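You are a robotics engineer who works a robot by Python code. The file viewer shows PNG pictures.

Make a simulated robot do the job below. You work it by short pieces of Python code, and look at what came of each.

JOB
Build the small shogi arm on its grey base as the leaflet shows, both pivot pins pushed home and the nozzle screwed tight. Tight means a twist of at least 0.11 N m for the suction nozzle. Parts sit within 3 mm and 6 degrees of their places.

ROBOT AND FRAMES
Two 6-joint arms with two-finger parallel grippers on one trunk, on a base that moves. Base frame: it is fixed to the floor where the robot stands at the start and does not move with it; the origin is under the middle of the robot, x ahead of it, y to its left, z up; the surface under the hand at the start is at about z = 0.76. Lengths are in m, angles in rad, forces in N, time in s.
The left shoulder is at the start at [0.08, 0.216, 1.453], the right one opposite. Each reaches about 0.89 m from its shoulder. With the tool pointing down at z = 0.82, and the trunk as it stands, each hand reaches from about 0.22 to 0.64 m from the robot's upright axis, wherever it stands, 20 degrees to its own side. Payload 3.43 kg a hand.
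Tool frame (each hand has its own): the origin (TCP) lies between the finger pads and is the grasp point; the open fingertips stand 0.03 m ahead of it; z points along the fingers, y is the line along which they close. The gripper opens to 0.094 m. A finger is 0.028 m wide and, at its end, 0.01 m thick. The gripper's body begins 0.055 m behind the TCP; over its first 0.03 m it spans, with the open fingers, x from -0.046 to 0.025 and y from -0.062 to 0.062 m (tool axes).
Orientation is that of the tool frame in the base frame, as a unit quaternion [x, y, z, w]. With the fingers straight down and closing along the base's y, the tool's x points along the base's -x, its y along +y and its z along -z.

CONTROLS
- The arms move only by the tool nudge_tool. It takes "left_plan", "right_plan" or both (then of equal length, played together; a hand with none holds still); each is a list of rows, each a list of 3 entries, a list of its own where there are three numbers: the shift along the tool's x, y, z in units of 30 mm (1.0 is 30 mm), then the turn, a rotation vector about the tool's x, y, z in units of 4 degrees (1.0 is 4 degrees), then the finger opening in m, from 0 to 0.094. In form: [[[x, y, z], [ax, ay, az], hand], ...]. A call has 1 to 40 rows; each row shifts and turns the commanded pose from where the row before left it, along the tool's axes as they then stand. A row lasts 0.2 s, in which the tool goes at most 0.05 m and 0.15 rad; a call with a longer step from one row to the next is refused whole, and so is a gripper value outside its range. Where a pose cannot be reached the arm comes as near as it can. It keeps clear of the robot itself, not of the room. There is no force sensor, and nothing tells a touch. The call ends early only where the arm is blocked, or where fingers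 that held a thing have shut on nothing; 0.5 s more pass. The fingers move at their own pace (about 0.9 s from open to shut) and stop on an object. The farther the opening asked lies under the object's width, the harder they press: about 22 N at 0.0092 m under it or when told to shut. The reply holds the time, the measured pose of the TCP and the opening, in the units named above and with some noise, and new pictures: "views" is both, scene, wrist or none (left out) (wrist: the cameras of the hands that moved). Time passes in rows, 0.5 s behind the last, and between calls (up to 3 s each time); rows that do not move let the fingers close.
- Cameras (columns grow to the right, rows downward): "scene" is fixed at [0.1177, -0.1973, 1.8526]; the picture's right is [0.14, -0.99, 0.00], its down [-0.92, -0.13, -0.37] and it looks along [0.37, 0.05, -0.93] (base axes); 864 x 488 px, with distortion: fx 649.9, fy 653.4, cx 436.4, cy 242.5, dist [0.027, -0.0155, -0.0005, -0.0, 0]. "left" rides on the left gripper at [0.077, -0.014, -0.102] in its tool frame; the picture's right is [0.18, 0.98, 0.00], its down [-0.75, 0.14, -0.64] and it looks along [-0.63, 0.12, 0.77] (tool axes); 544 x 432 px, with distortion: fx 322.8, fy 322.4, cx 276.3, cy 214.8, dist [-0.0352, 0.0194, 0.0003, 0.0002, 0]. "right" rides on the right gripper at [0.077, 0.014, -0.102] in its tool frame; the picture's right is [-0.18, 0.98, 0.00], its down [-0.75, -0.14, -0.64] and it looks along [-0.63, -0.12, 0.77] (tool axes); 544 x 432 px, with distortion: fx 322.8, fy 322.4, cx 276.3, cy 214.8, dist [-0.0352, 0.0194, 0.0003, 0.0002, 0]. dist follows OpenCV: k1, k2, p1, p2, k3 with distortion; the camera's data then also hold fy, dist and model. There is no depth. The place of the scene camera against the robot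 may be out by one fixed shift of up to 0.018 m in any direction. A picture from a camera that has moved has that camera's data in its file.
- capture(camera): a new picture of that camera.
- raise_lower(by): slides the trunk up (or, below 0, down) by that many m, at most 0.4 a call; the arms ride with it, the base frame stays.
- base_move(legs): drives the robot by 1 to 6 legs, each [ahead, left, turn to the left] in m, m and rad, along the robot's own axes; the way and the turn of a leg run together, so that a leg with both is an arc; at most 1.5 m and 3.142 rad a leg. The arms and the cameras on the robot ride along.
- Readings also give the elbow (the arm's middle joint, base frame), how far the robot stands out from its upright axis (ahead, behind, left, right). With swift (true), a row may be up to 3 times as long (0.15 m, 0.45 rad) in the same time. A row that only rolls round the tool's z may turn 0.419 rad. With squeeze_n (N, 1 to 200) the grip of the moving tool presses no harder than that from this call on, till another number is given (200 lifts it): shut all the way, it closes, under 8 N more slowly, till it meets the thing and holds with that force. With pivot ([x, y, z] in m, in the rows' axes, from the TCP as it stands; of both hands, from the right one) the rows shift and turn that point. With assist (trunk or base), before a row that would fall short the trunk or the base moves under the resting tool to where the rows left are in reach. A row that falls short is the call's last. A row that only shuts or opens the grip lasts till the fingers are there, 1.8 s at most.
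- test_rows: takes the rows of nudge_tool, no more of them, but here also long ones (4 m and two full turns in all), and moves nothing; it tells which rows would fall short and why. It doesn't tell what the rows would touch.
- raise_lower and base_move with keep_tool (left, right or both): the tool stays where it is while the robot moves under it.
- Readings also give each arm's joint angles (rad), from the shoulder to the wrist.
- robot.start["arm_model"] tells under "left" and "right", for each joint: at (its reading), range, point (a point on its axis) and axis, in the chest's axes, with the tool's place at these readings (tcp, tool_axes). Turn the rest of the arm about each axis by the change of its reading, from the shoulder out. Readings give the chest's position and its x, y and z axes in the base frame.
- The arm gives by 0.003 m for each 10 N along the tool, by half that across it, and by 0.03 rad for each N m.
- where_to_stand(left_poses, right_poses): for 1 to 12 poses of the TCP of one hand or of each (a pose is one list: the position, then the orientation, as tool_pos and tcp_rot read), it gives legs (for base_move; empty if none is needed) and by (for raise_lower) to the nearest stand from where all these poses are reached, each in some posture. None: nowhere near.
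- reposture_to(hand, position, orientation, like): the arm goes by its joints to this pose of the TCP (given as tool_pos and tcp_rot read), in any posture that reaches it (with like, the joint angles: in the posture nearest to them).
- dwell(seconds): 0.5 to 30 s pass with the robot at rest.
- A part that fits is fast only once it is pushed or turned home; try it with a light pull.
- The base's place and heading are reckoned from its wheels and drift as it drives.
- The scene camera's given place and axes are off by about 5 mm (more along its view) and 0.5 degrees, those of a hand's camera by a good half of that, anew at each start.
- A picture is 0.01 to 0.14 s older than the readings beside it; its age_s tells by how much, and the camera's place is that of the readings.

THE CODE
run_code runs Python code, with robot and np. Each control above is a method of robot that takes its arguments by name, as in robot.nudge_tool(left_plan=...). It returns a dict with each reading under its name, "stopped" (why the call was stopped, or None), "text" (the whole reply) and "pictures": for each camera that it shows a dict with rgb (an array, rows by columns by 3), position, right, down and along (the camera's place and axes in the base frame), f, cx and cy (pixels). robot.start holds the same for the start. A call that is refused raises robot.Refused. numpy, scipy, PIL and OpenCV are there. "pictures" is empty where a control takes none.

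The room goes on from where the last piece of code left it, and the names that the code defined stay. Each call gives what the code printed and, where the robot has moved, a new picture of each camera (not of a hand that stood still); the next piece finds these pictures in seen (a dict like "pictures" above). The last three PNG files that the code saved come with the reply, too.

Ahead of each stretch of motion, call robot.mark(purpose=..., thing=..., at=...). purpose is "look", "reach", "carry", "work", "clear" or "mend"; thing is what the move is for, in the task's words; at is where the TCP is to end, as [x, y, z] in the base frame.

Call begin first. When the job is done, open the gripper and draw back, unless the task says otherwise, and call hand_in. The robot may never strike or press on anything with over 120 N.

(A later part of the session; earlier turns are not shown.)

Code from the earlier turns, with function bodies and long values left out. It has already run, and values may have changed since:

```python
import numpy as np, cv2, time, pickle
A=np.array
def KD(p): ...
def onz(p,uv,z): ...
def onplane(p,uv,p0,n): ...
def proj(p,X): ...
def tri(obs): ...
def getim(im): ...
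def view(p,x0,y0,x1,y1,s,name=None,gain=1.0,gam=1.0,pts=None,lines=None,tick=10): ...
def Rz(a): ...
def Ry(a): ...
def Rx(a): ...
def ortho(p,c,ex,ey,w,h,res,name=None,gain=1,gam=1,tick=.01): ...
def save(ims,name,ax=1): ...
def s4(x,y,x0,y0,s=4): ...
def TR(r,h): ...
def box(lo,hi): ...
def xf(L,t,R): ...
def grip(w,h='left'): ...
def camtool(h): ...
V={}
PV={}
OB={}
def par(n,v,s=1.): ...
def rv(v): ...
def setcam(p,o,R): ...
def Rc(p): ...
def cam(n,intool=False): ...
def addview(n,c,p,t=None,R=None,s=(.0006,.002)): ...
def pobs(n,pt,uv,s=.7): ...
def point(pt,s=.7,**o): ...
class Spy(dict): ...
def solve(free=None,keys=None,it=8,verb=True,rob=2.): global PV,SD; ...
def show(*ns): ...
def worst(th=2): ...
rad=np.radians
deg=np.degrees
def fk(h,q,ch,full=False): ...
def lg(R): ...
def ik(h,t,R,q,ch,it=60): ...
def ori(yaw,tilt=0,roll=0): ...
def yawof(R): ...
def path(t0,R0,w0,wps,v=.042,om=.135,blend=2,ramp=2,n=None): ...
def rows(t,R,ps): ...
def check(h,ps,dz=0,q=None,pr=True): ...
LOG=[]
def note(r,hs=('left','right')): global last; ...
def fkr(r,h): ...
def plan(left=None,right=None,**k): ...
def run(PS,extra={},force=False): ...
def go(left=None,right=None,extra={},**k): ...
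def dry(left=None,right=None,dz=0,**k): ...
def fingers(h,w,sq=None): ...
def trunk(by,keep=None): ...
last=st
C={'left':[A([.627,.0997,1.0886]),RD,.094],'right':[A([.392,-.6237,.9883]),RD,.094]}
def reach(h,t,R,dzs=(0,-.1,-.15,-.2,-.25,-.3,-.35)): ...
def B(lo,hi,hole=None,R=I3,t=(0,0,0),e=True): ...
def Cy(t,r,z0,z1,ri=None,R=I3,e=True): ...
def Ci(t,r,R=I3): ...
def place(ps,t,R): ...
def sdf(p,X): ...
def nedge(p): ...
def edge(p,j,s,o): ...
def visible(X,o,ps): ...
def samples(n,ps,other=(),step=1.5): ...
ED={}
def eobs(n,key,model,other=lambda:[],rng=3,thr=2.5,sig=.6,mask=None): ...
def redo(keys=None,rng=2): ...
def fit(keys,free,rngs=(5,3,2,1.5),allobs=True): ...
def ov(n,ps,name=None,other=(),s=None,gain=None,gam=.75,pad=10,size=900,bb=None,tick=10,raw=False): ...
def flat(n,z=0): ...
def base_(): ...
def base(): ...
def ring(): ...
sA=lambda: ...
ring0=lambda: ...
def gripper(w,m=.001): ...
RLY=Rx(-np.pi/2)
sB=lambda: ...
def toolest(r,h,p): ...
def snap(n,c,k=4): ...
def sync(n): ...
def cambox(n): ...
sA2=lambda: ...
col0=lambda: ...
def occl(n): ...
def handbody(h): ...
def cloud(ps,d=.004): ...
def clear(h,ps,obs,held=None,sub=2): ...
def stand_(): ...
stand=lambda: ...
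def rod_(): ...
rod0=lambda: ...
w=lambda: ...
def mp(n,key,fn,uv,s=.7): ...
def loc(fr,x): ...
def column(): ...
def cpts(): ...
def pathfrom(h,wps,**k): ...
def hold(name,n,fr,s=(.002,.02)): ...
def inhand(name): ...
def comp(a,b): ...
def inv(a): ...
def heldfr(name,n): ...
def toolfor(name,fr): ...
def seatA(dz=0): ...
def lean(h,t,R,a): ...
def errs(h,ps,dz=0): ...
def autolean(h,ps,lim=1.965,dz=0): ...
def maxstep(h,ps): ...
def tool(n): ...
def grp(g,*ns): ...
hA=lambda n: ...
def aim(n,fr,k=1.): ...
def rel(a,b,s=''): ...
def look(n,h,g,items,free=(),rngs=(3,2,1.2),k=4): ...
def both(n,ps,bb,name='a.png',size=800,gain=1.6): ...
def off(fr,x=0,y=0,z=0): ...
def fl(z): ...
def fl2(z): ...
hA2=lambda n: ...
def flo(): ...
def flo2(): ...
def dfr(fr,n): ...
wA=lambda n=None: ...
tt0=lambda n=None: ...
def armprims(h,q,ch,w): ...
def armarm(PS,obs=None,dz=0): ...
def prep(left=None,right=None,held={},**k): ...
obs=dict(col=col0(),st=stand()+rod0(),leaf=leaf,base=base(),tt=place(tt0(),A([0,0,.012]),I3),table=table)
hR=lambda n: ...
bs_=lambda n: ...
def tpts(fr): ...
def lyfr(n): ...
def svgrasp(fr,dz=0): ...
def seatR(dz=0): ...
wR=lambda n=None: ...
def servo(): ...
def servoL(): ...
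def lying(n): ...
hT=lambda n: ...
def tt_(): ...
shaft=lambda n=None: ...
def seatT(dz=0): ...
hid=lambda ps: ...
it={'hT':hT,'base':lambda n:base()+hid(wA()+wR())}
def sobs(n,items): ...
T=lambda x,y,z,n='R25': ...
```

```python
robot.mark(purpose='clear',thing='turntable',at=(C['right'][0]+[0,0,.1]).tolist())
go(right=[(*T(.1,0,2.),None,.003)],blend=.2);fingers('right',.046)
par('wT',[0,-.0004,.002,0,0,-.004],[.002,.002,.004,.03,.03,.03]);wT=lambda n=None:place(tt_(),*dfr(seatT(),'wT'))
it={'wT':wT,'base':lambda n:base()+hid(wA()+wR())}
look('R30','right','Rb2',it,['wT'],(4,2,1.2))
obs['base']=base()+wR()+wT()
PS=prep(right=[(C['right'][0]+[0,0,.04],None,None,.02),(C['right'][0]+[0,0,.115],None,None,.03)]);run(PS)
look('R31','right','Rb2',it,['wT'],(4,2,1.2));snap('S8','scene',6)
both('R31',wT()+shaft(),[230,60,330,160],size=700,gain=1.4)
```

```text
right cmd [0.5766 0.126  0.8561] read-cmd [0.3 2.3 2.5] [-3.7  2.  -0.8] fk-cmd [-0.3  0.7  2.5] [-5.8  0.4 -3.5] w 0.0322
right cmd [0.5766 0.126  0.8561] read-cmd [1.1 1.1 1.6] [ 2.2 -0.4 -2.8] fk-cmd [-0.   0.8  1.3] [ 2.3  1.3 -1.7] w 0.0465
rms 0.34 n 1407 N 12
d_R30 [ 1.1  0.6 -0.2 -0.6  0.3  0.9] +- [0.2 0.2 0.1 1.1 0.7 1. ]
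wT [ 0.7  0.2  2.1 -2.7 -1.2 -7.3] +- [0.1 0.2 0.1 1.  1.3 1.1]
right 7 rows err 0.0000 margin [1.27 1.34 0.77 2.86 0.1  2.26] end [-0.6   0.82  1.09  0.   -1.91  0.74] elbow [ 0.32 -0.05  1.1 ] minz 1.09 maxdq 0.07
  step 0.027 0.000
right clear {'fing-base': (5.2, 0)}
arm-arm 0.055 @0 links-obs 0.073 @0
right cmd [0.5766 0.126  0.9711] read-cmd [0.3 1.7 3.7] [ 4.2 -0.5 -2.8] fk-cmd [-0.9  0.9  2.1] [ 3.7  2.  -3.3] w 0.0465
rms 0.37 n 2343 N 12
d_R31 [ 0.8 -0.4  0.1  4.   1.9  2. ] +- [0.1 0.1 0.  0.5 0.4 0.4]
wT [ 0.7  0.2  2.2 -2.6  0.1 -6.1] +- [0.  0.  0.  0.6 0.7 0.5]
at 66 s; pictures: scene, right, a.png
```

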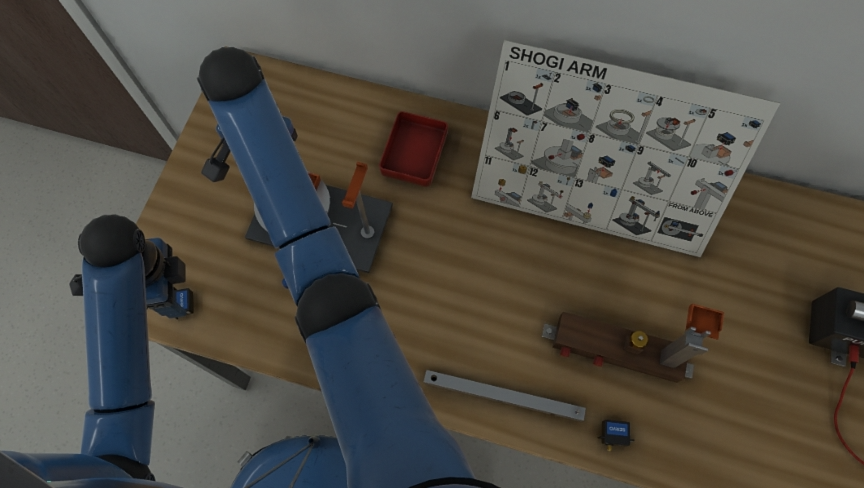

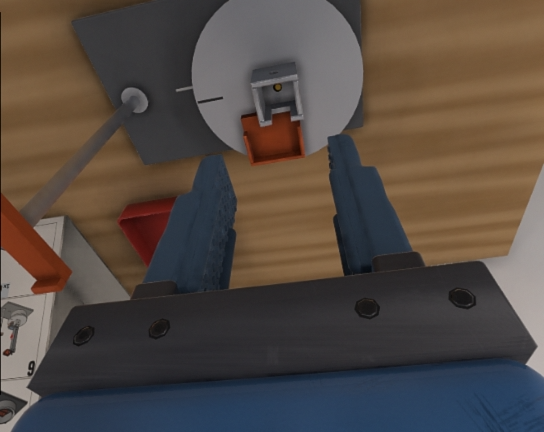

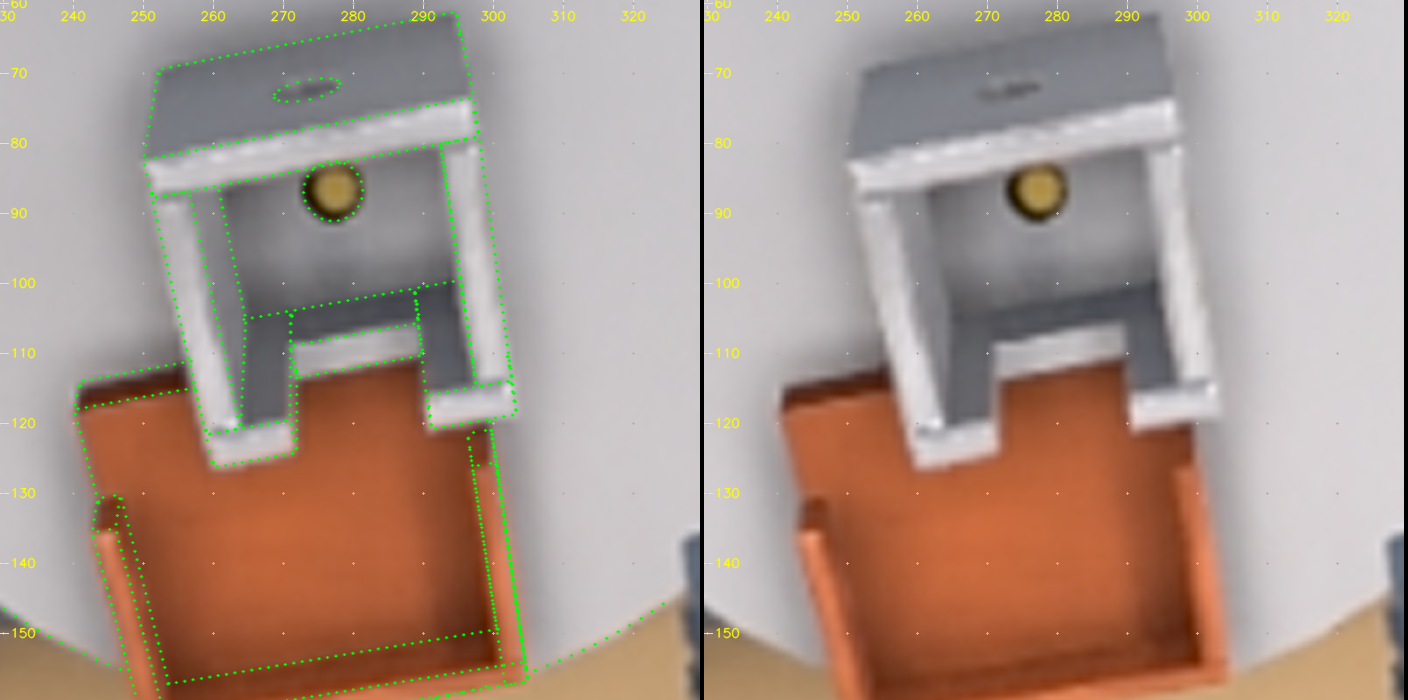

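```python
for n in('R26','R27','R28','R29','L10'):
    for k in [k for k in ED if k[0]==n]: ED.pop(k);OB.pop(k,None)
solve();show('wT','ttm','tbr','sv','sB')
def colgrasp(back=0,tl=40):
    R=ori(deg(PV['col'][2])+90,tl);return loc(flat('col'),[0,0,.1])-R[:,2]*(.017+back),R
obs['base']=base()+wR()+wT();obs['col']=col0();obs['st']=stand()+rod0();obs['sB']=sB()
clear('right',[(*colgrasp(.05),.05),(*colgrasp(.025),.05),(*colgrasp(),.05)],obs);clear('right',[(*colgrasp(),.0236)],{'fork':col0()[1:]})
pc=colgrasp(.06)
Wr=[([.46,.06,.975],ori(-8,18),None),([.39,-.2,.95],ori(-8,34),None),(pc[0]+[-.005,.06,.008],pc[1],None),(*pc,.05,.025)]
gB=svgrasp(lyfr('sB'))
PS=prep([(*aim('L9',gB),.052,.003)],Wr)
robot.mark(purpose='reach',thing='second servo (left hand) and column (right hand)',at=gB[0].tolist())
run(PS)
look('L11','left','LsB',{'sB':lambda n:sB()},['sB'],(4,2,1.2));rel(gB,tool('L11'))
itS={'col':lambda n:col0(),'st':lambda n:stand(),'rod':lambda n:rod0()}
look('R32','right','Rc',itS,['g_Rc'],(5,3,1.5));snap('S9','scene',8)
save([ov('L11',sB(),size=700),ov('R32',col0(),other=stand(),size=900)],'a.png');both('S9',wT()+base(),[240,160,340,250],'b.png',gain=1.8)
```

```text
rms 0.32 n 36223 N 547
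wT [ 0.7  0.1  2.2 -2.3 -0.1 -5.5] +- [0.1 0.2 0.6 1.2 1.2 0.9]
ttm [65.9  5.  16.2 35.7  3.8  3.3] +- [0.1 0.7 0.  0.7 0.  0.1]
tbr [-13.5  33.2  55.9  13.1  22.    2.8  27.4] +- [0.  0.1 0.1 0.7 0.7 0.  0.2]
sv [40.  19.9 34.  53.7 25.6 27.2 10.   6.   3.   3.  10.1 17.6] +- [0.1 0.  0.1 0.1 0.1 0.1 0.  0.  0.1 0.  0.1 0.1]
sB [388.3 287.9 311. ] +- [0.6 0.6 3. ]
right clear {'fing-col': (11.1, 2), 'fing-st': (11.8, 2), 'body-col': (5.6, 2)}
right clear {'body-fork': (5.6, 0), 'fing-fork': (3.9, 0)}
lean [3, 4, 5, 6, 5, 4, 3, 2, 1, 0, 0, 0, 0, 0, 0, 0, 0, 0, 0, 0, 0]
left 21 rows err 0.0000 margin [1.66 1.06 0.54 2.86 0.06 1.54] end [ 0.2  -0.09  1.93 -0.   -1.84 -1.45] elbow [0.08 0.22 0.96] minz 0.96 maxdq 0.01
  step 0.002 0.000
left clear {'fing-sB': (4.3, 14), 'fing-table': (10.7, 20)}
right 21 rows err 0.0000 margin [0.75 0.76 0.05 2.3  0.04 2.18] end [ 1.11 -0.02  2.08  0.56 -1.61 -0.83] elbow [ 0.09 -0.24  0.96] minz 0.96 maxdq 0.25
  step 0.041 0.105
right clear {'fing-base': (26.7, 3), 'fing-col': (7.4, 19)}
arm-arm 0.061 @0 links-obs 0.118 @1
left cmd [0.3913 0.2785 0.8018] read-cmd [-2.3  4.1  8.5] [ 0.3 -6.7 -0.6] fk-cmd [-3.5  1.7  9.7] [ 0.2 -5.8 -2.4] w 0.0534
right cmd [ 0.3538 -0.5266  0.9179] read-cmd [ 18.6 221.3  18.4] [ 9.4 65.4 -2.6] fk-cmd [ 16.8 221.1  18.7] [ 9.1 63.6 -3.8] w 0.0465
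rms 0.31 n 1514 N 9
d_L11 [ 0.3 -0.3 -0.1 -1.3 -0.2 -0. ] +- [0.1 0.1 0.1 1.3 1.4 1.2]
sB [388.3 287.9 311. ] +- [0.  0.  1.3]
 mm [  1.78  -1.79 -10.29] deg [-0.13 -0.23 -0.3 ]
rms 0.35 n 726 N 12
d_R32 [ 0.   0.1 -0.3 -0.7 -0.2 -0.7] +- [0.5 0.5 0.5 1.4 1.3 1.4]
g_Rc [ 0.1  0.2 -1.2 -2.7 -0.6 -2.7] +- [0.6 0.6 0.6 1.6 1.5 1.6]
at 69 s; pictures: scene, right, left, a.png, b.png
```

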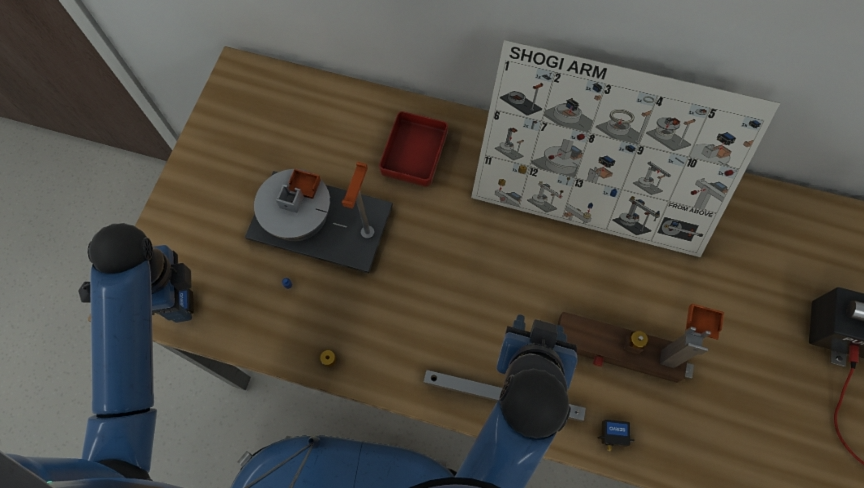

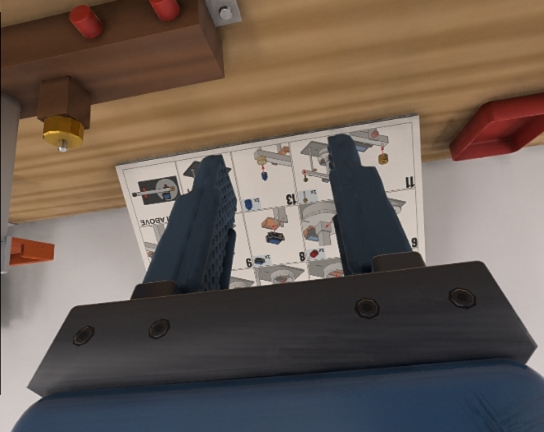

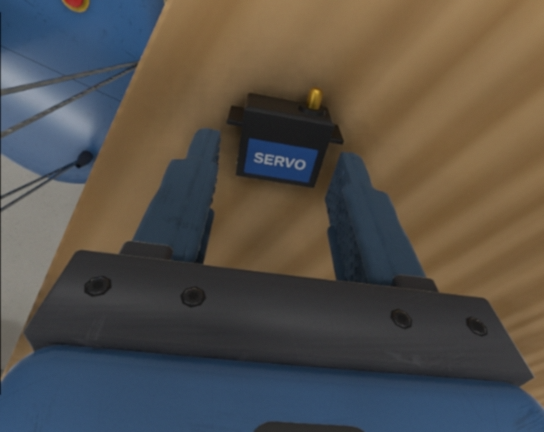

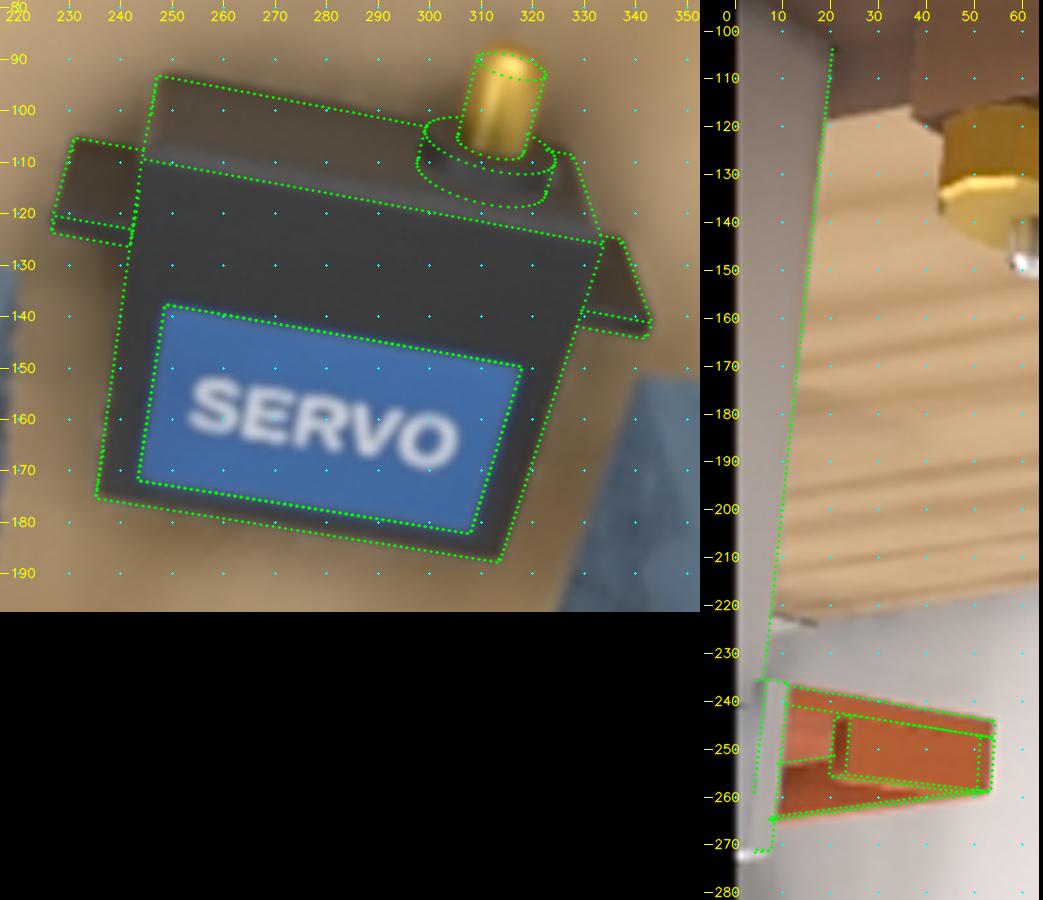

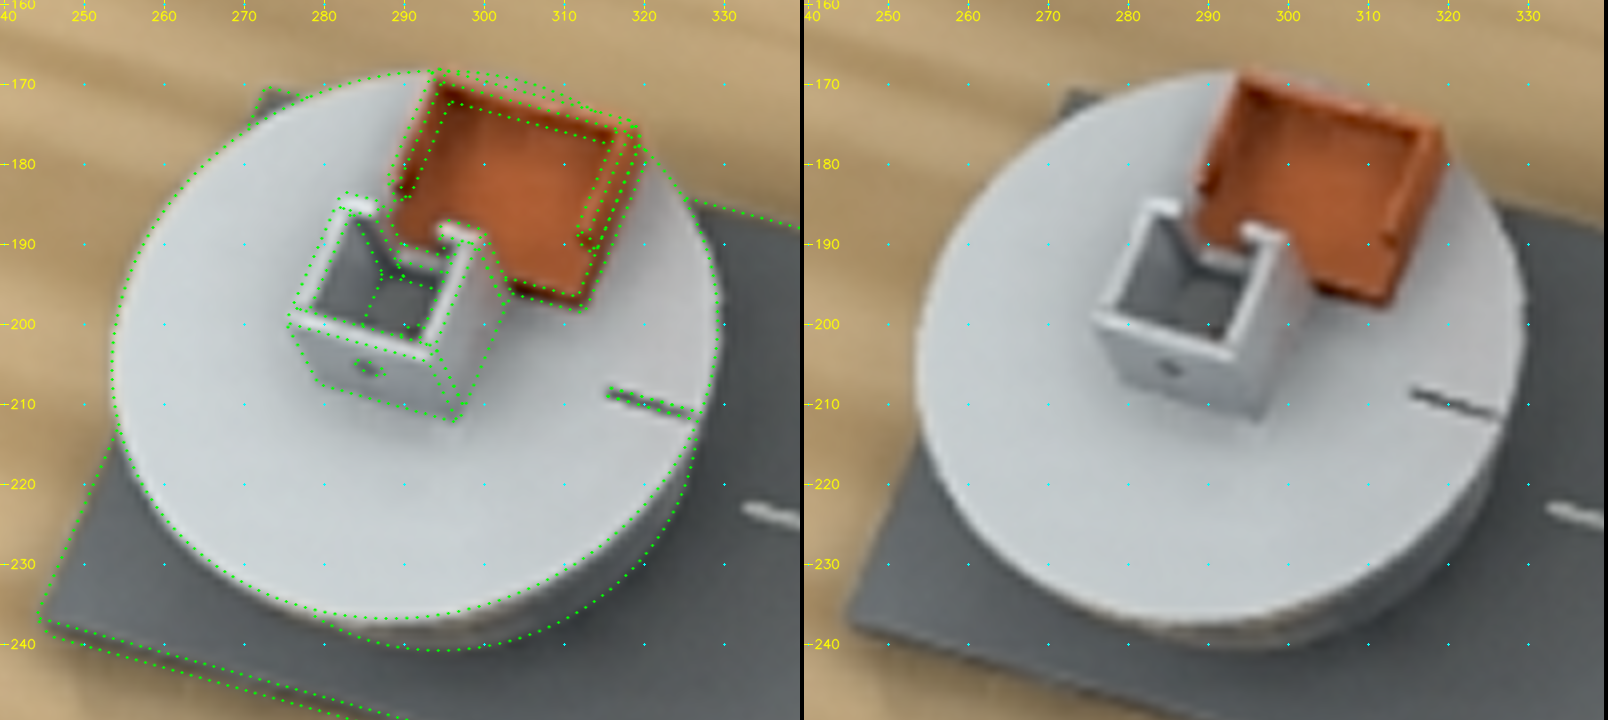

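```python
print(last['text']);print([k for k in last])
for h in C:
    t,R=TR(last,h);d=[np.linalg.norm(p[0]-t) for p in PS[h]];i=int(np.argmin(d));print(h,i,np.round((t-PS[h][i][0])*1e3,1),np.round(lg(R@PS[h][i][1].T)*1e3,1))
```

```text
t: 69.5
left_tool_pos: [0.389, 0.2826, 0.8103]
left_tcp_rot: [0.587, 0.81, 0.002, 0.0]
left_width: 0.0534
left_joint angles: [0.206, -0.099, 0.0, 1.967, -0.003, -1.866, -1.463]
left_elbow: [0.0784, 0.2158, 0.9605]
right_tool_pos: [0.3724, -0.3053, 0.9363]
right_tcp_rot: [0.065, 0.948, -0.021, 0.31]
right_width: 0.0465
right_joint angles: [0.4, -0.4, 0.0, 2.494, 0.155, -1.478, -0.227]
right_elbow: [-0.0176, -0.1736, 0.974]
right hand out of reach, approached as far as the arm can: row 14 (row 14: the arm would meet the robot's body; short by 0.022 m and 0.0 rad)
left joints allow a turn about the tool's z of: [1.396, -4.363]
right joints allow a turn about the tool's z of: [3.142, -2.793]
trunk travel left (down, up): [-0.654, 0.186]
robot x, y, heading: [-0.0045, -0.0025, -0.001]
stands out: [0.442, 0.332, 0.377, 0.351]
chest position: [-0.001, -0.0008, 1.3231]
chest axes: [[1.0, 0.0, -0.0001], [0.0, 1.0, 0.0001], [0.0001, -0.0001, 1.0]]
['stopped', 'text', 't', 'left_tool_pos', 'left_tcp_rot', 'left_width', 'left_joint angles', 'left_elbow', 'right_tool_pos', 'right_tcp_rot', 'right_width', 'right_joint angles', 'right_elbow', 'right hand out of reach, approached as far as the arm can', "left joints allow a turn about the tool's z of", "right joints allow a turn about the tool's z of", 'trunk travel left (down, up)', 'robot x, y, heading', 'stands out', 'chest position', 'chest axes', 'pictures']
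left 14 [-2.1  3.6 -0.5] [ 1.  -5.6  0.1]
right 13 [ 1.8 20.4 -2.3] [ 1.9 10.6  0.3]
at 69 s; pictures: none, as the robot has not moved
```

```python
def setC(n): h=V[n]['cam'];t,R=tool(n);C[h]=[t.copy(),R.copy(),C[h][2]];LOG[-1][1][h]=tuple(C[h])
C['left'][2]=.0534;C['right'][2]=.0465;setC('L11');setC('R32')
def test(PS):
    return robot.test_rows(**{h+'_plan':rows(C[h][0],C[h][1],PS[h][:40]) for h in PS})['text']
def run(PS,extra={},force=False):
    tx=test(PS)
    if 'every row is in reach' not in tx and not force: raise Exception('NOT RUN: '+tx)
    n=len(next(iter(PS.values())))
    for i in range(0,n,40):
        r=robot.nudge_tool(**{h+'_plan':rows(C[h][0],C[h][1],PS[h][i:i+40]) for h in PS},**extra)
        for h in PS: C[h]=list(PS[h][i:i+40][-1])
        note(r,list(PS))
        odd=[l for l in r['text'].split('\n') if not any(l.startswith(s) for s in('t:','left_','right_','left joints','right joints','trunk travel','robot x','stands','chest'))]
        if odd: print('ODD',odd)
        if r['stopped'] or any('reach' in l for l in odd): raise Exception('stopped')
    return r
gB=svgrasp(lyfr('sB'))
go([(*gB,None,.005)],blend=1);fingers('left',0)
snap('L12','left');grp('LsB','L12');hold('hB','L12',lyfr('sB'),[.003,.0007,.002,.005,.02,.01]);hB=lambda n:place(servoL(),*heldfr('hB',n))
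eobs('L12','hB',lambda:hB('L12'));fit([('L12','hB')],['hB'],(5,3,1.2));show('hB');print(inhand('hB'))
both('L12',hB('L12'),[210,80,370,220],gain=2,size=900)
```

```text
left cmd [0.3906 0.2808 0.8024] read-cmd [-0.5  0.4 -0.8] [ 4.   2.1 -4.4] fk-cmd [-1.3 -0.2 -1.2] [ 2.9 -0.5 -4.4] w 0.0534
left cmd [0.3906 0.2808 0.8024] read-cmd [-0.3  0.1 -0.4] [ 4.4 -0.7 -4.4] fk-cmd [ 0.1  0.8 -1.9] [ 2.9 -0.6 -3.4] w 0.039
rms 0.33 n 532 N 6
hB [ 0.4 -0.1  0.4 11.   3.7  2.6] +- [0.1 0.1 0.1 2.3 2.7 5. ]
(array([-0.0103,  0.0004,  0.0338]), array([[-0.0007,  0.0135,  0.9999],
       [ 1.    , -0.004 ,  0.0007],
       [ 0.004 ,  0.9999, -0.0135]]))
at 72 s; pictures: scene, left, a.png
```

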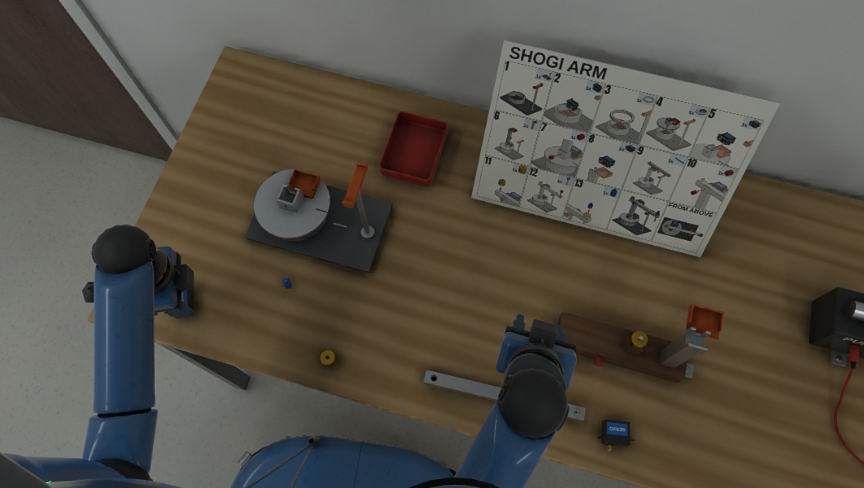

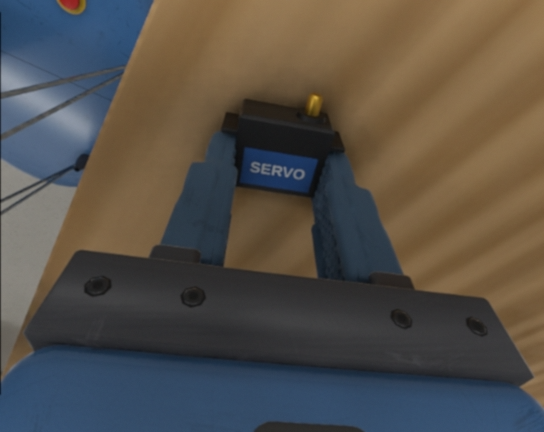

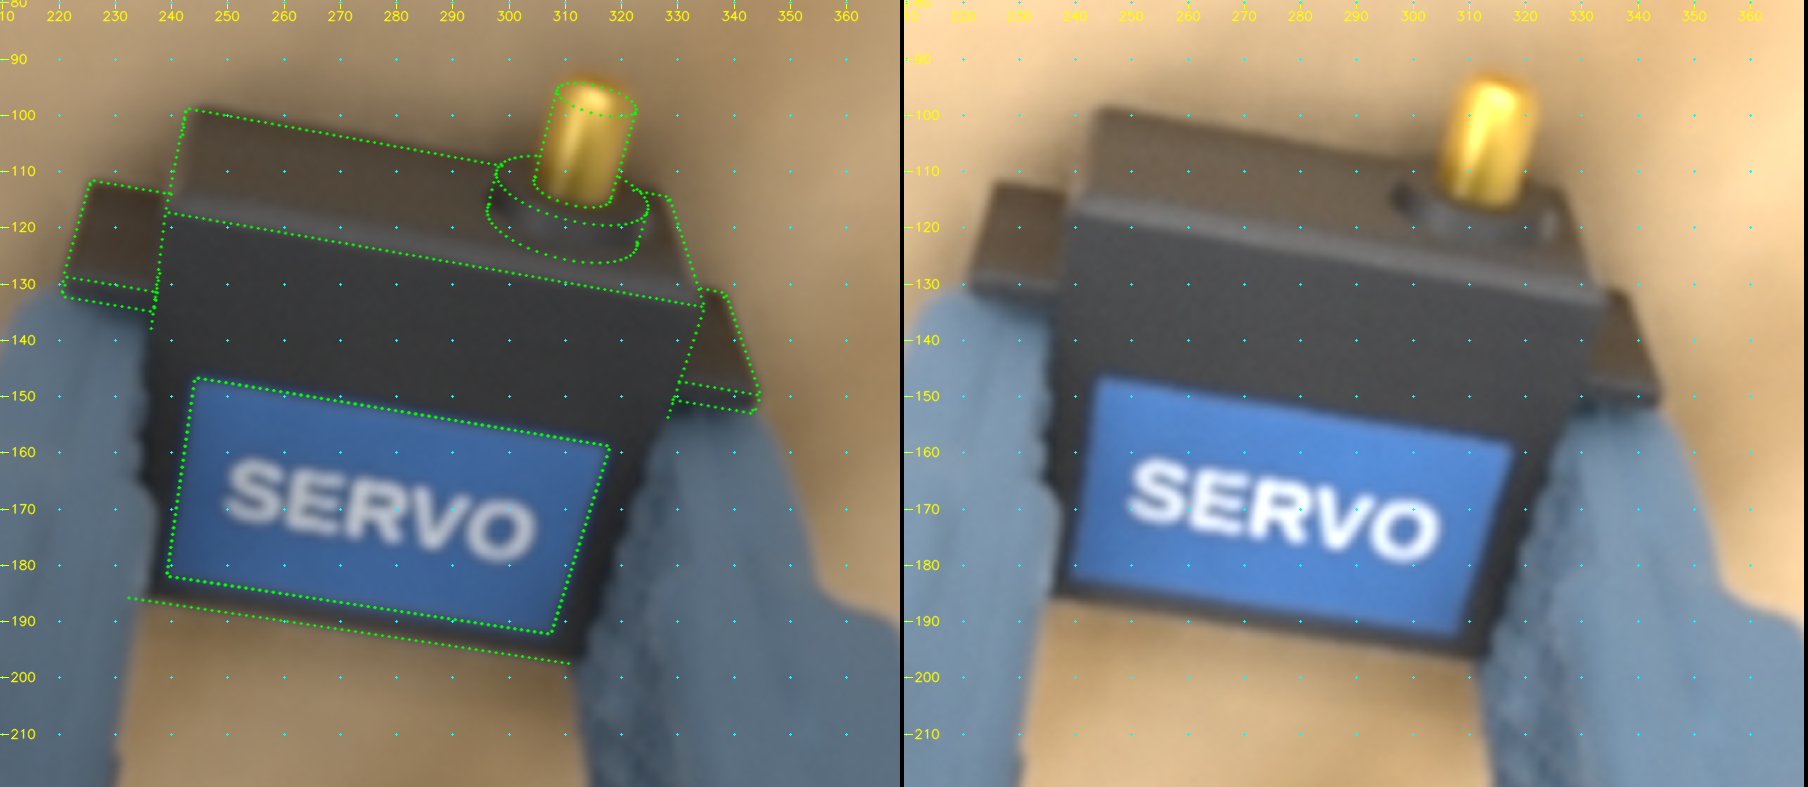

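```python
sobs('S9',{'wT':wT,'base':lambda:base()+hid(wR())});solve(verb=False)
def ttfr(): return dfr(seatT(),'wT')
def seatB(x=0,y=0,z=0):
    b=PV['tbr'];return comp(ttfr(),(A([(b[0]+b[1])/2+x*1e-3,b[2]-b[5]-.0013+y*1e-3,b[3]+PV['sv'][1]/2+z*1e-3]),Rz(np.pi)@RLY))
obs.pop('sB',None);obs['base']=base()+wR()+wT()
tp,Rp=toolfor('hB',seatB(0,0,40))
Wl=[(C['left'][0]+[0,0,.03],None,None,.02),([.53,.2,.905],ori(-30),None),(tp+[0,0,.015],Rp,None,.03),(*toolfor('hB',seatB(0,0,27)),None,.012)]
Wr=[([.385,-.40,.935],ori(-8,28),None,.02),(pc[0]+[-.005,.04,.008],pc[1],None,.02),(*pc,.05,.015)]
PS=prep(Wl,Wr,held={'left':place(servo(),*inhand('hB'))})
robot.mark(purpose='carry',thing='second servo into the bracket on the turntable',at=toolfor('hB',seatB())[0].tolist())
run(PS)
it={'hB':hB,'wT':wT,'base':lambda n:base()+hid(wR())}
look('L13','left','Lb2',it,['g_Lb2','hB'],(5,3,1.5));rel(off((seatB()[0],ttfr()[1])),(heldfr('hB','L13')[0],heldfr('hB','L13')[1]@RLY.T@Rz(np.pi)))
look('R33','right','Rc2',itS,['g_Rc2'],(5,3,1.5))
save([ov('L13',hB('L13')+wT(),size=900,bb=[200,50,370,220]),ov('R33',col0(),other=stand(),size=900)],'a.png')
```

```text
lean [0, 1, 2, 3, 4, 6, 7, 7, 7, 6, 4, 3, 2, 0, 0, 0]
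left 16 rows err 0.0000 margin [1.66 1.05 0.55 2.86 0.04 1.54] end [-0.19  0.59  1.28 -0.   -1.86  0.05] elbow [0.31 0.17 1.04] minz 0.96 maxdq 0.18
  step 0.031 0.135
left clear {'fing-table': (16.6, 0), 'held-table': (2.9, 0), 'fing-base': (17.8, 15), 'held-base': (4.4, 15)}
right 16 rows err 0.0000 margin [0.75 0.76 0.08 2.3  0.27 2.17] end [ 1.12 -0.02  2.08  0.56 -1.61 -0.83] elbow [ 0.09 -0.24  0.96] minz 0.96 maxdq 0.08
  step 0.018 0.040
right clear {'fing-col': (7.7, 14)}
arm-arm 0.276 @1 links-obs 0.090 @15
left cmd [0.6186 0.111  0.8957] read-cmd [ 0.4 -1.  -2.6] [ 4.4  8.5 -3.6] fk-cmd [-0.3 -0.9 -3.4] [ 4.6  7.7 -3.4] w 0.039
right cmd [ 0.3538 -0.5266  0.9179] read-cmd [3.5 1.9 4.6] [ 1.5 -1.9  6.9] fk-cmd [2.5 0.7 4.3] [ 1.1 -5.   8.1] w 0.0495
rms 0.35 n 2160 N 18
d_L13 [-0.  -0.2  0.1  0.5  0.9 -0.1] +- [0.5 0.5 0.5 1.3 1.3 1.3]
g_Lb2 [-0.2 -0.8  0.2  2.1  3.7 -0.6] +- [0.5 0.5 0.5 1.4 1.4 1.4]
hB [ 0.3 -0.2  0.7 10.8  3.6  3.1] +- [0.1 0.1 0.1 1.7 2.  3.8]
 mm [ 2.36 -0.84 24.41] deg [-0.83  0.25 -0.21]
rms 0.32 n 803 N 12
d_R33 [-0.2 -0.  -0.2  0.1 -0.1  0.4] +- [0.5 0.5 0.5 1.3 1.4 1.4]
g_Rc2 [-0.7 -0.1 -0.9  0.4 -0.2  1.5] +- [0.5 0.5 0.5 1.4 1.5 1.5]
at 75 s; pictures: scene, right, left, a.png
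```

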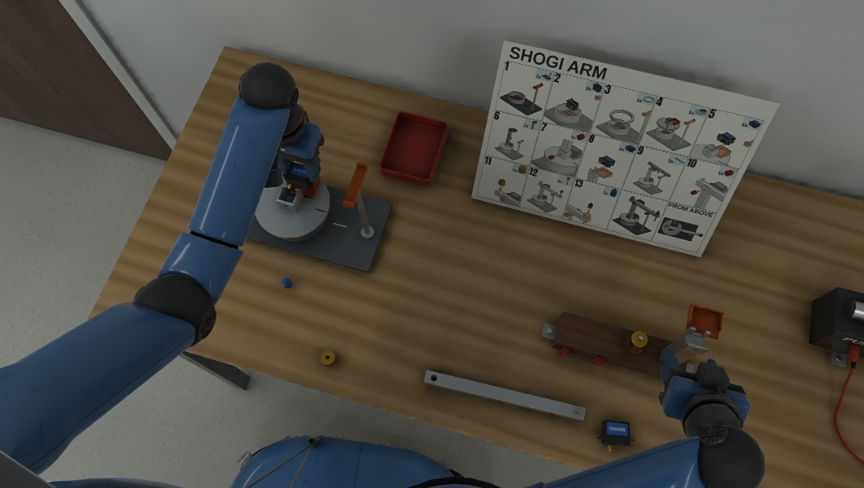

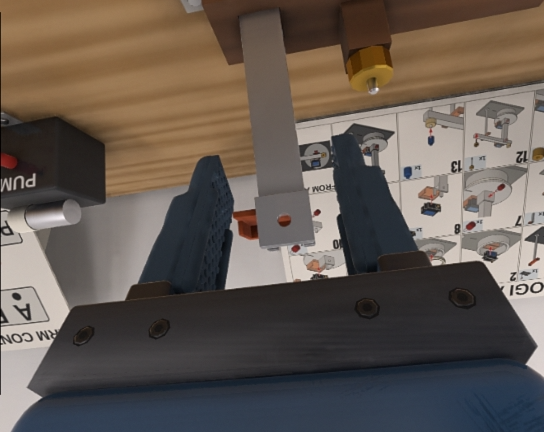

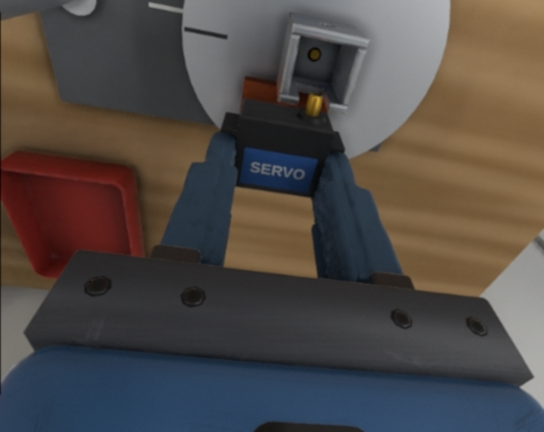

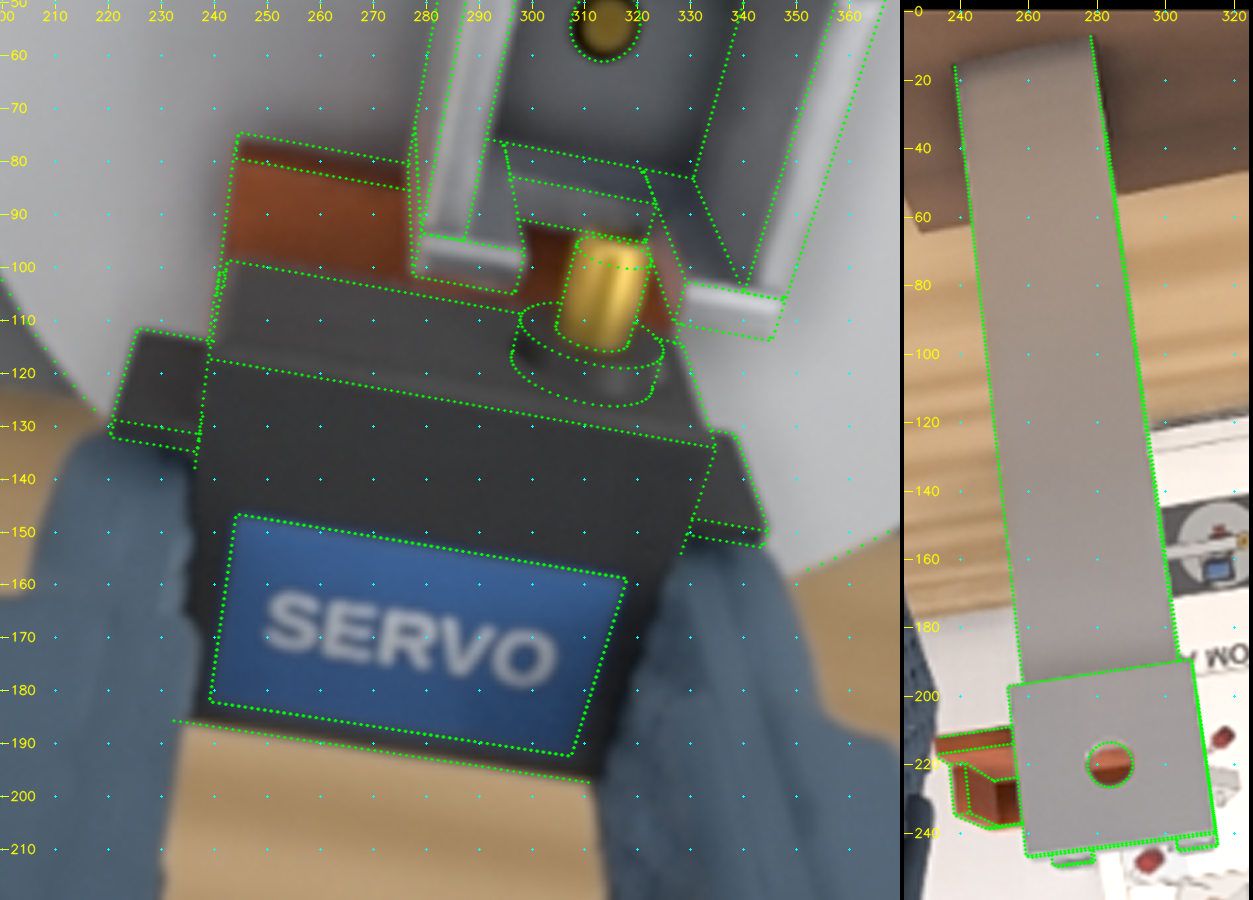

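```python
def relS(seat,fr): Q=RLY.T@Rz(np.pi);return rel((seat[0],seat[1]@Q),(fr[0],fr[1]@Q))
snap('S10','scene',6);sobs('S10',{'hB':lambda:hB('L13'),'wT':wT,'base':lambda:base()+hid(wR())});solve();relS(seatB(),heldfr('hB','L13'))
T=lambda x,y,z,n='L13':aim(n,toolfor('hB',seatB(x,y,z)))
go([(*T(0,.2,25),None,.0015),(*T(0,.2,12.5),None,.005)],blend=1)
look('L14','left','Lb2',it,[],(4,2,1.2));relS(seatB(),heldfr('hB','L14'))
ov('L14',hB('L14')+wT(),'a.png',size=800,bb=[200,50,370,220])
```

```text
rms 0.32 n 41241 N 613
 mm [ 2.37 -0.93 24.51] deg [-0.95  0.28 -0.2 ]
left cmd [0.6194 0.1134 0.8835] read-cmd [ 0.7 -2.9 -4. ] [3.9 2.7 0.8] fk-cmd [ 0.9 -2.8 -4.2] [4.  3.6 1.7] w 0.039
rms 0.34 n 1568 N 6
d_L14 [-0.4  0.2  0.2  1.6  2.3 -0.5] +- [0.  0.  0.1 0.4 0.6 0.4]
 mm [ 0.92  1.47 11.44] deg [0.17 0.08 0.24]
at 77 s; pictures: scene, left, a.png
```

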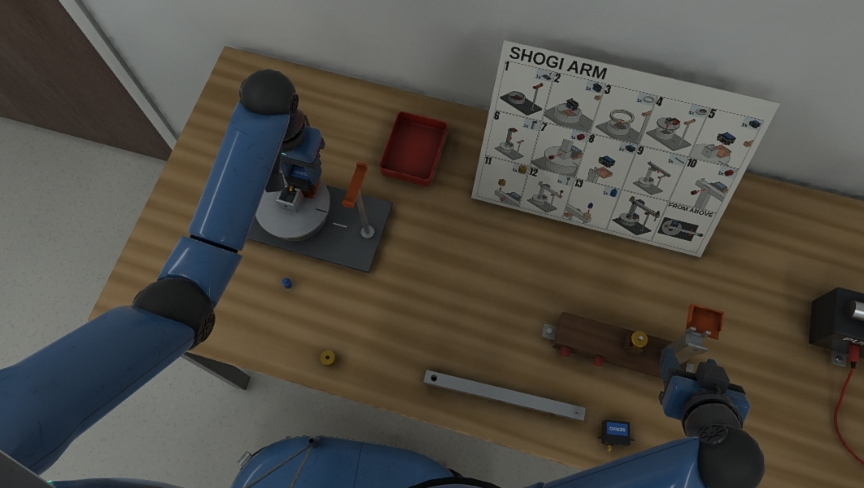

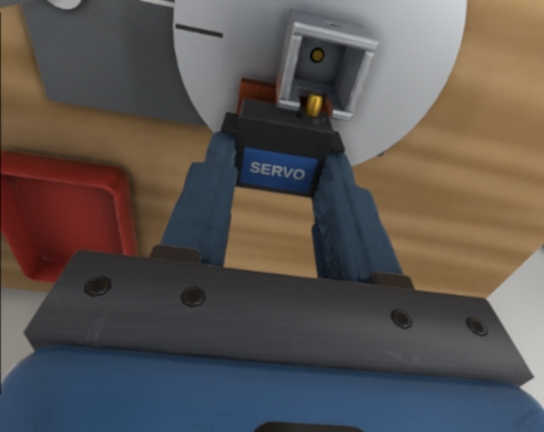

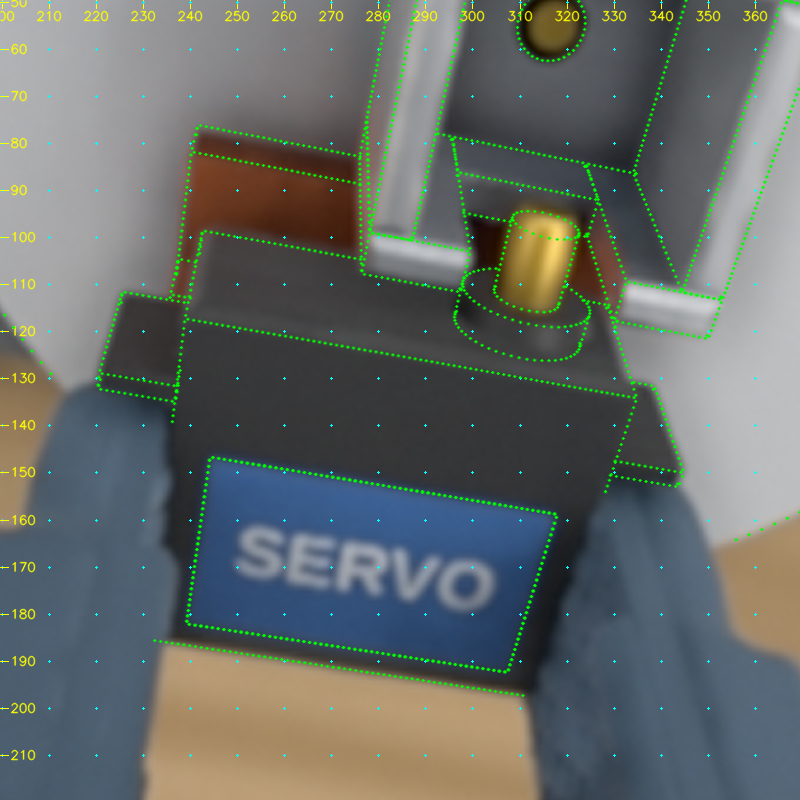

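```python
U=Rz(PV['base'][2])
def steps(h,*ds,blend=.5,R=None,**k):
    t=C[h][0].copy();W=[]
    for d in ds: t=t+(U if R is None else R)@A(d[:3])*1e-3;W.append((t.copy(),None,None,d[3]*1e-3))
    return go(**{h:W},blend=blend,**k)
steps('left',(-1.0,-1.9,0,1.2),(0,0,-4.5,2))
look('L15','left','Lb2',it,[],(4,2,1.2));relS(seatB(),heldfr('hB','L15'))
```

```text
left cmd [0.6177 0.1147 0.879 ] read-cmd [ 1.2 -1.7 -2.6] [2.2 6.9 0.8] fk-cmd [ 1.1 -1.8 -3.5] [4.5 5.4 1.6] w 0.039
rms 0.34 n 1579 N 6
d_L15 [-0.2  0.2  0.7  1.5  1.   0.2] +- [0.  0.  0.1 0.4 0.6 0.4]
 mm [-0.43 -0.2   8.56] deg [0.1  0.03 0.28]
at 78 s; pictures: scene, left
```

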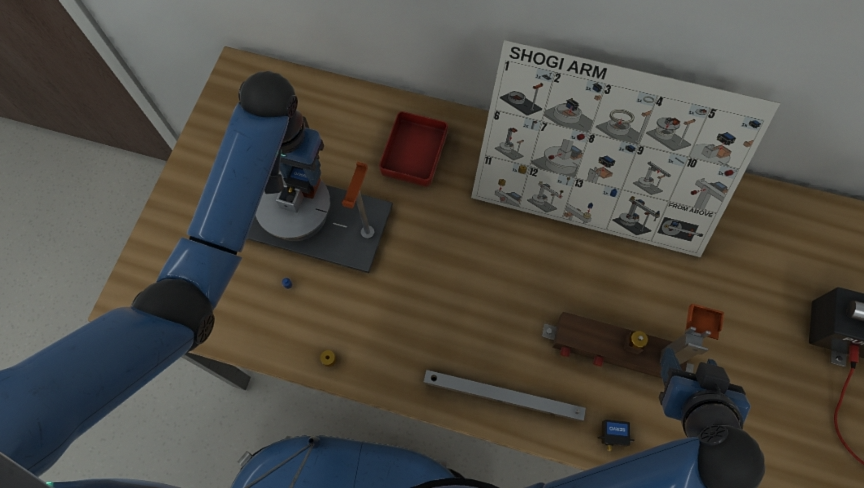

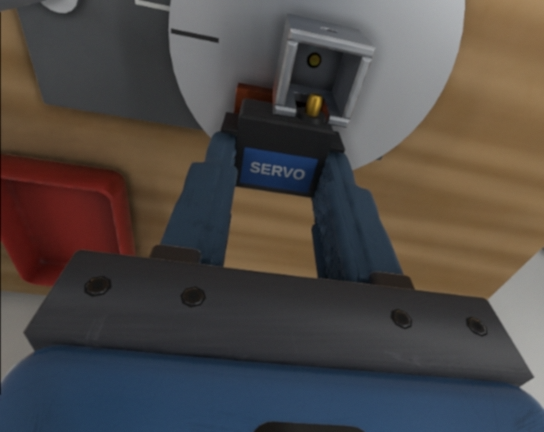

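```python
steps('left',(.8,0,0,.5),(0,0,-1.5,1.5))
look('L16','left','Lb2',it,[],(4,2,1.2));relS(seatB(),heldfr('hB','L16'))
```

```text
left cmd [0.6176 0.1139 0.8775] read-cmd [ 1.1 -1.9 -3.4] [2.2 6.9 0.8] fk-cmd [ 1.4 -1.8 -4.3] [4.4 5.5 1.8] w 0.039
rms 0.34 n 1576 N 6
d_L16 [-0.4  0.1 -0.1  1.6  1.4 -0.2] +- [0.  0.  0.1 0.3 0.6 0.4]
 mm [-0.3  -0.08  5.29] deg [0.11 0.02 0.28]
at 80 s; pictures: scene
```

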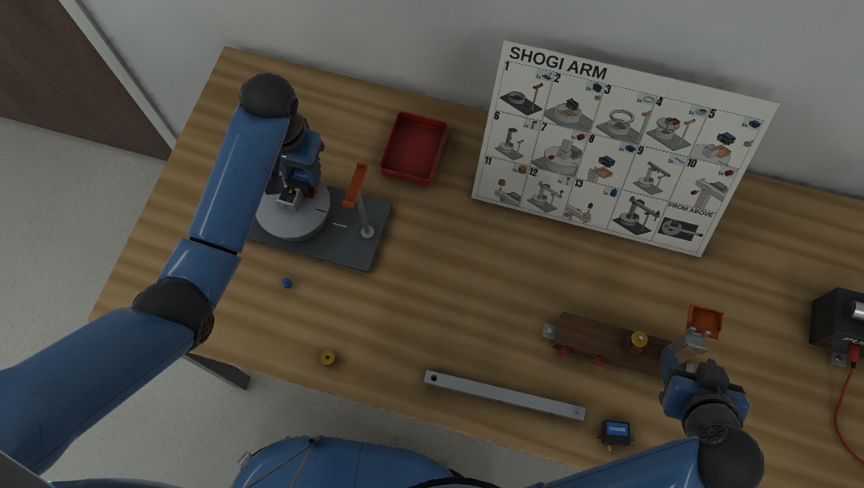

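```python
steps('left',(0,.5,-7.5,2.5))
look('L17','left','Lb2',it,[],(4,2,1.2));t,_=relS(seatB(),heldfr('hB','L17'))
if t[2]<.0025:
    robot.mark(purpose='clear',thing='second servo',at=(C['left'][0]+[0,0,.05]).tolist())
    steps('left',(0,0,1.8,2),blend=.1);fingers('left',.052)
    par('wB',np.zeros(6),[.001,.002,.001,.02,.02,.02]);wB=lambda n=None:place(servoL(),*dfr(seatB(),'wB'))
    it={'wB':wB,'wT':wT,'base':lambda n:base()+hid(wR())}
    look('L18','left','Lb2',it,['wB'],(4,2,1.2));relS(seatB(),dfr(seatB(),'wB'))
    both('L18',wB()+wT(),[200,50,380,220],size=900)
```

```text
left cmd [0.6181 0.1138 0.87  ] read-cmd [ 1.2 -2.1 -1.2] [2.2 6.9 0.8] fk-cmd [ 1.3 -2.3 -2.1] [3.4 4.2 1.4] w 0.039
rms 0.34 n 1585 N 6
d_L17 [-0.7 -0.1 -0.2  1.6  1.3  0.2] +- [0.  0.  0.1 0.3 0.6 0.4]
 mm [ 0.17  0.07 -0.07] deg [ 0.12 -0.01  0.24]
left cmd [0.6181 0.1138 0.8718] read-cmd [ 1.1 -2.2 -3. ] [2.2 6.9 0.8] fk-cmd [ 1.2 -1.9 -3.5] [4.3 5.4 1.6] w 0.039
left cmd [0.6181 0.1138 0.8718] read-cmd [ 1.4 -2.2 -3.4] [2.3 8.9 0.8] fk-cmd [ 1.5 -2.  -4.4] [4.6 6.6 1.6] w 0.0521
rms 0.36 n 1740 N 12
d_L18 [-0.7 -0.2 -0.3  1.7  1.2  0.8] +- [0.  0.  0.  0.3 0.6 0.4]
wB [-0.3  0.5  0.1 26.2 -3.5  3.5] +- [0.1 0.1 0.1 2.8 2.5 4.6]
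 mm [ 0.26 -0.08 -0.47] deg [-1.5 -0.2  0.2]
at 82 s; pictures: scene, left, a.png
```

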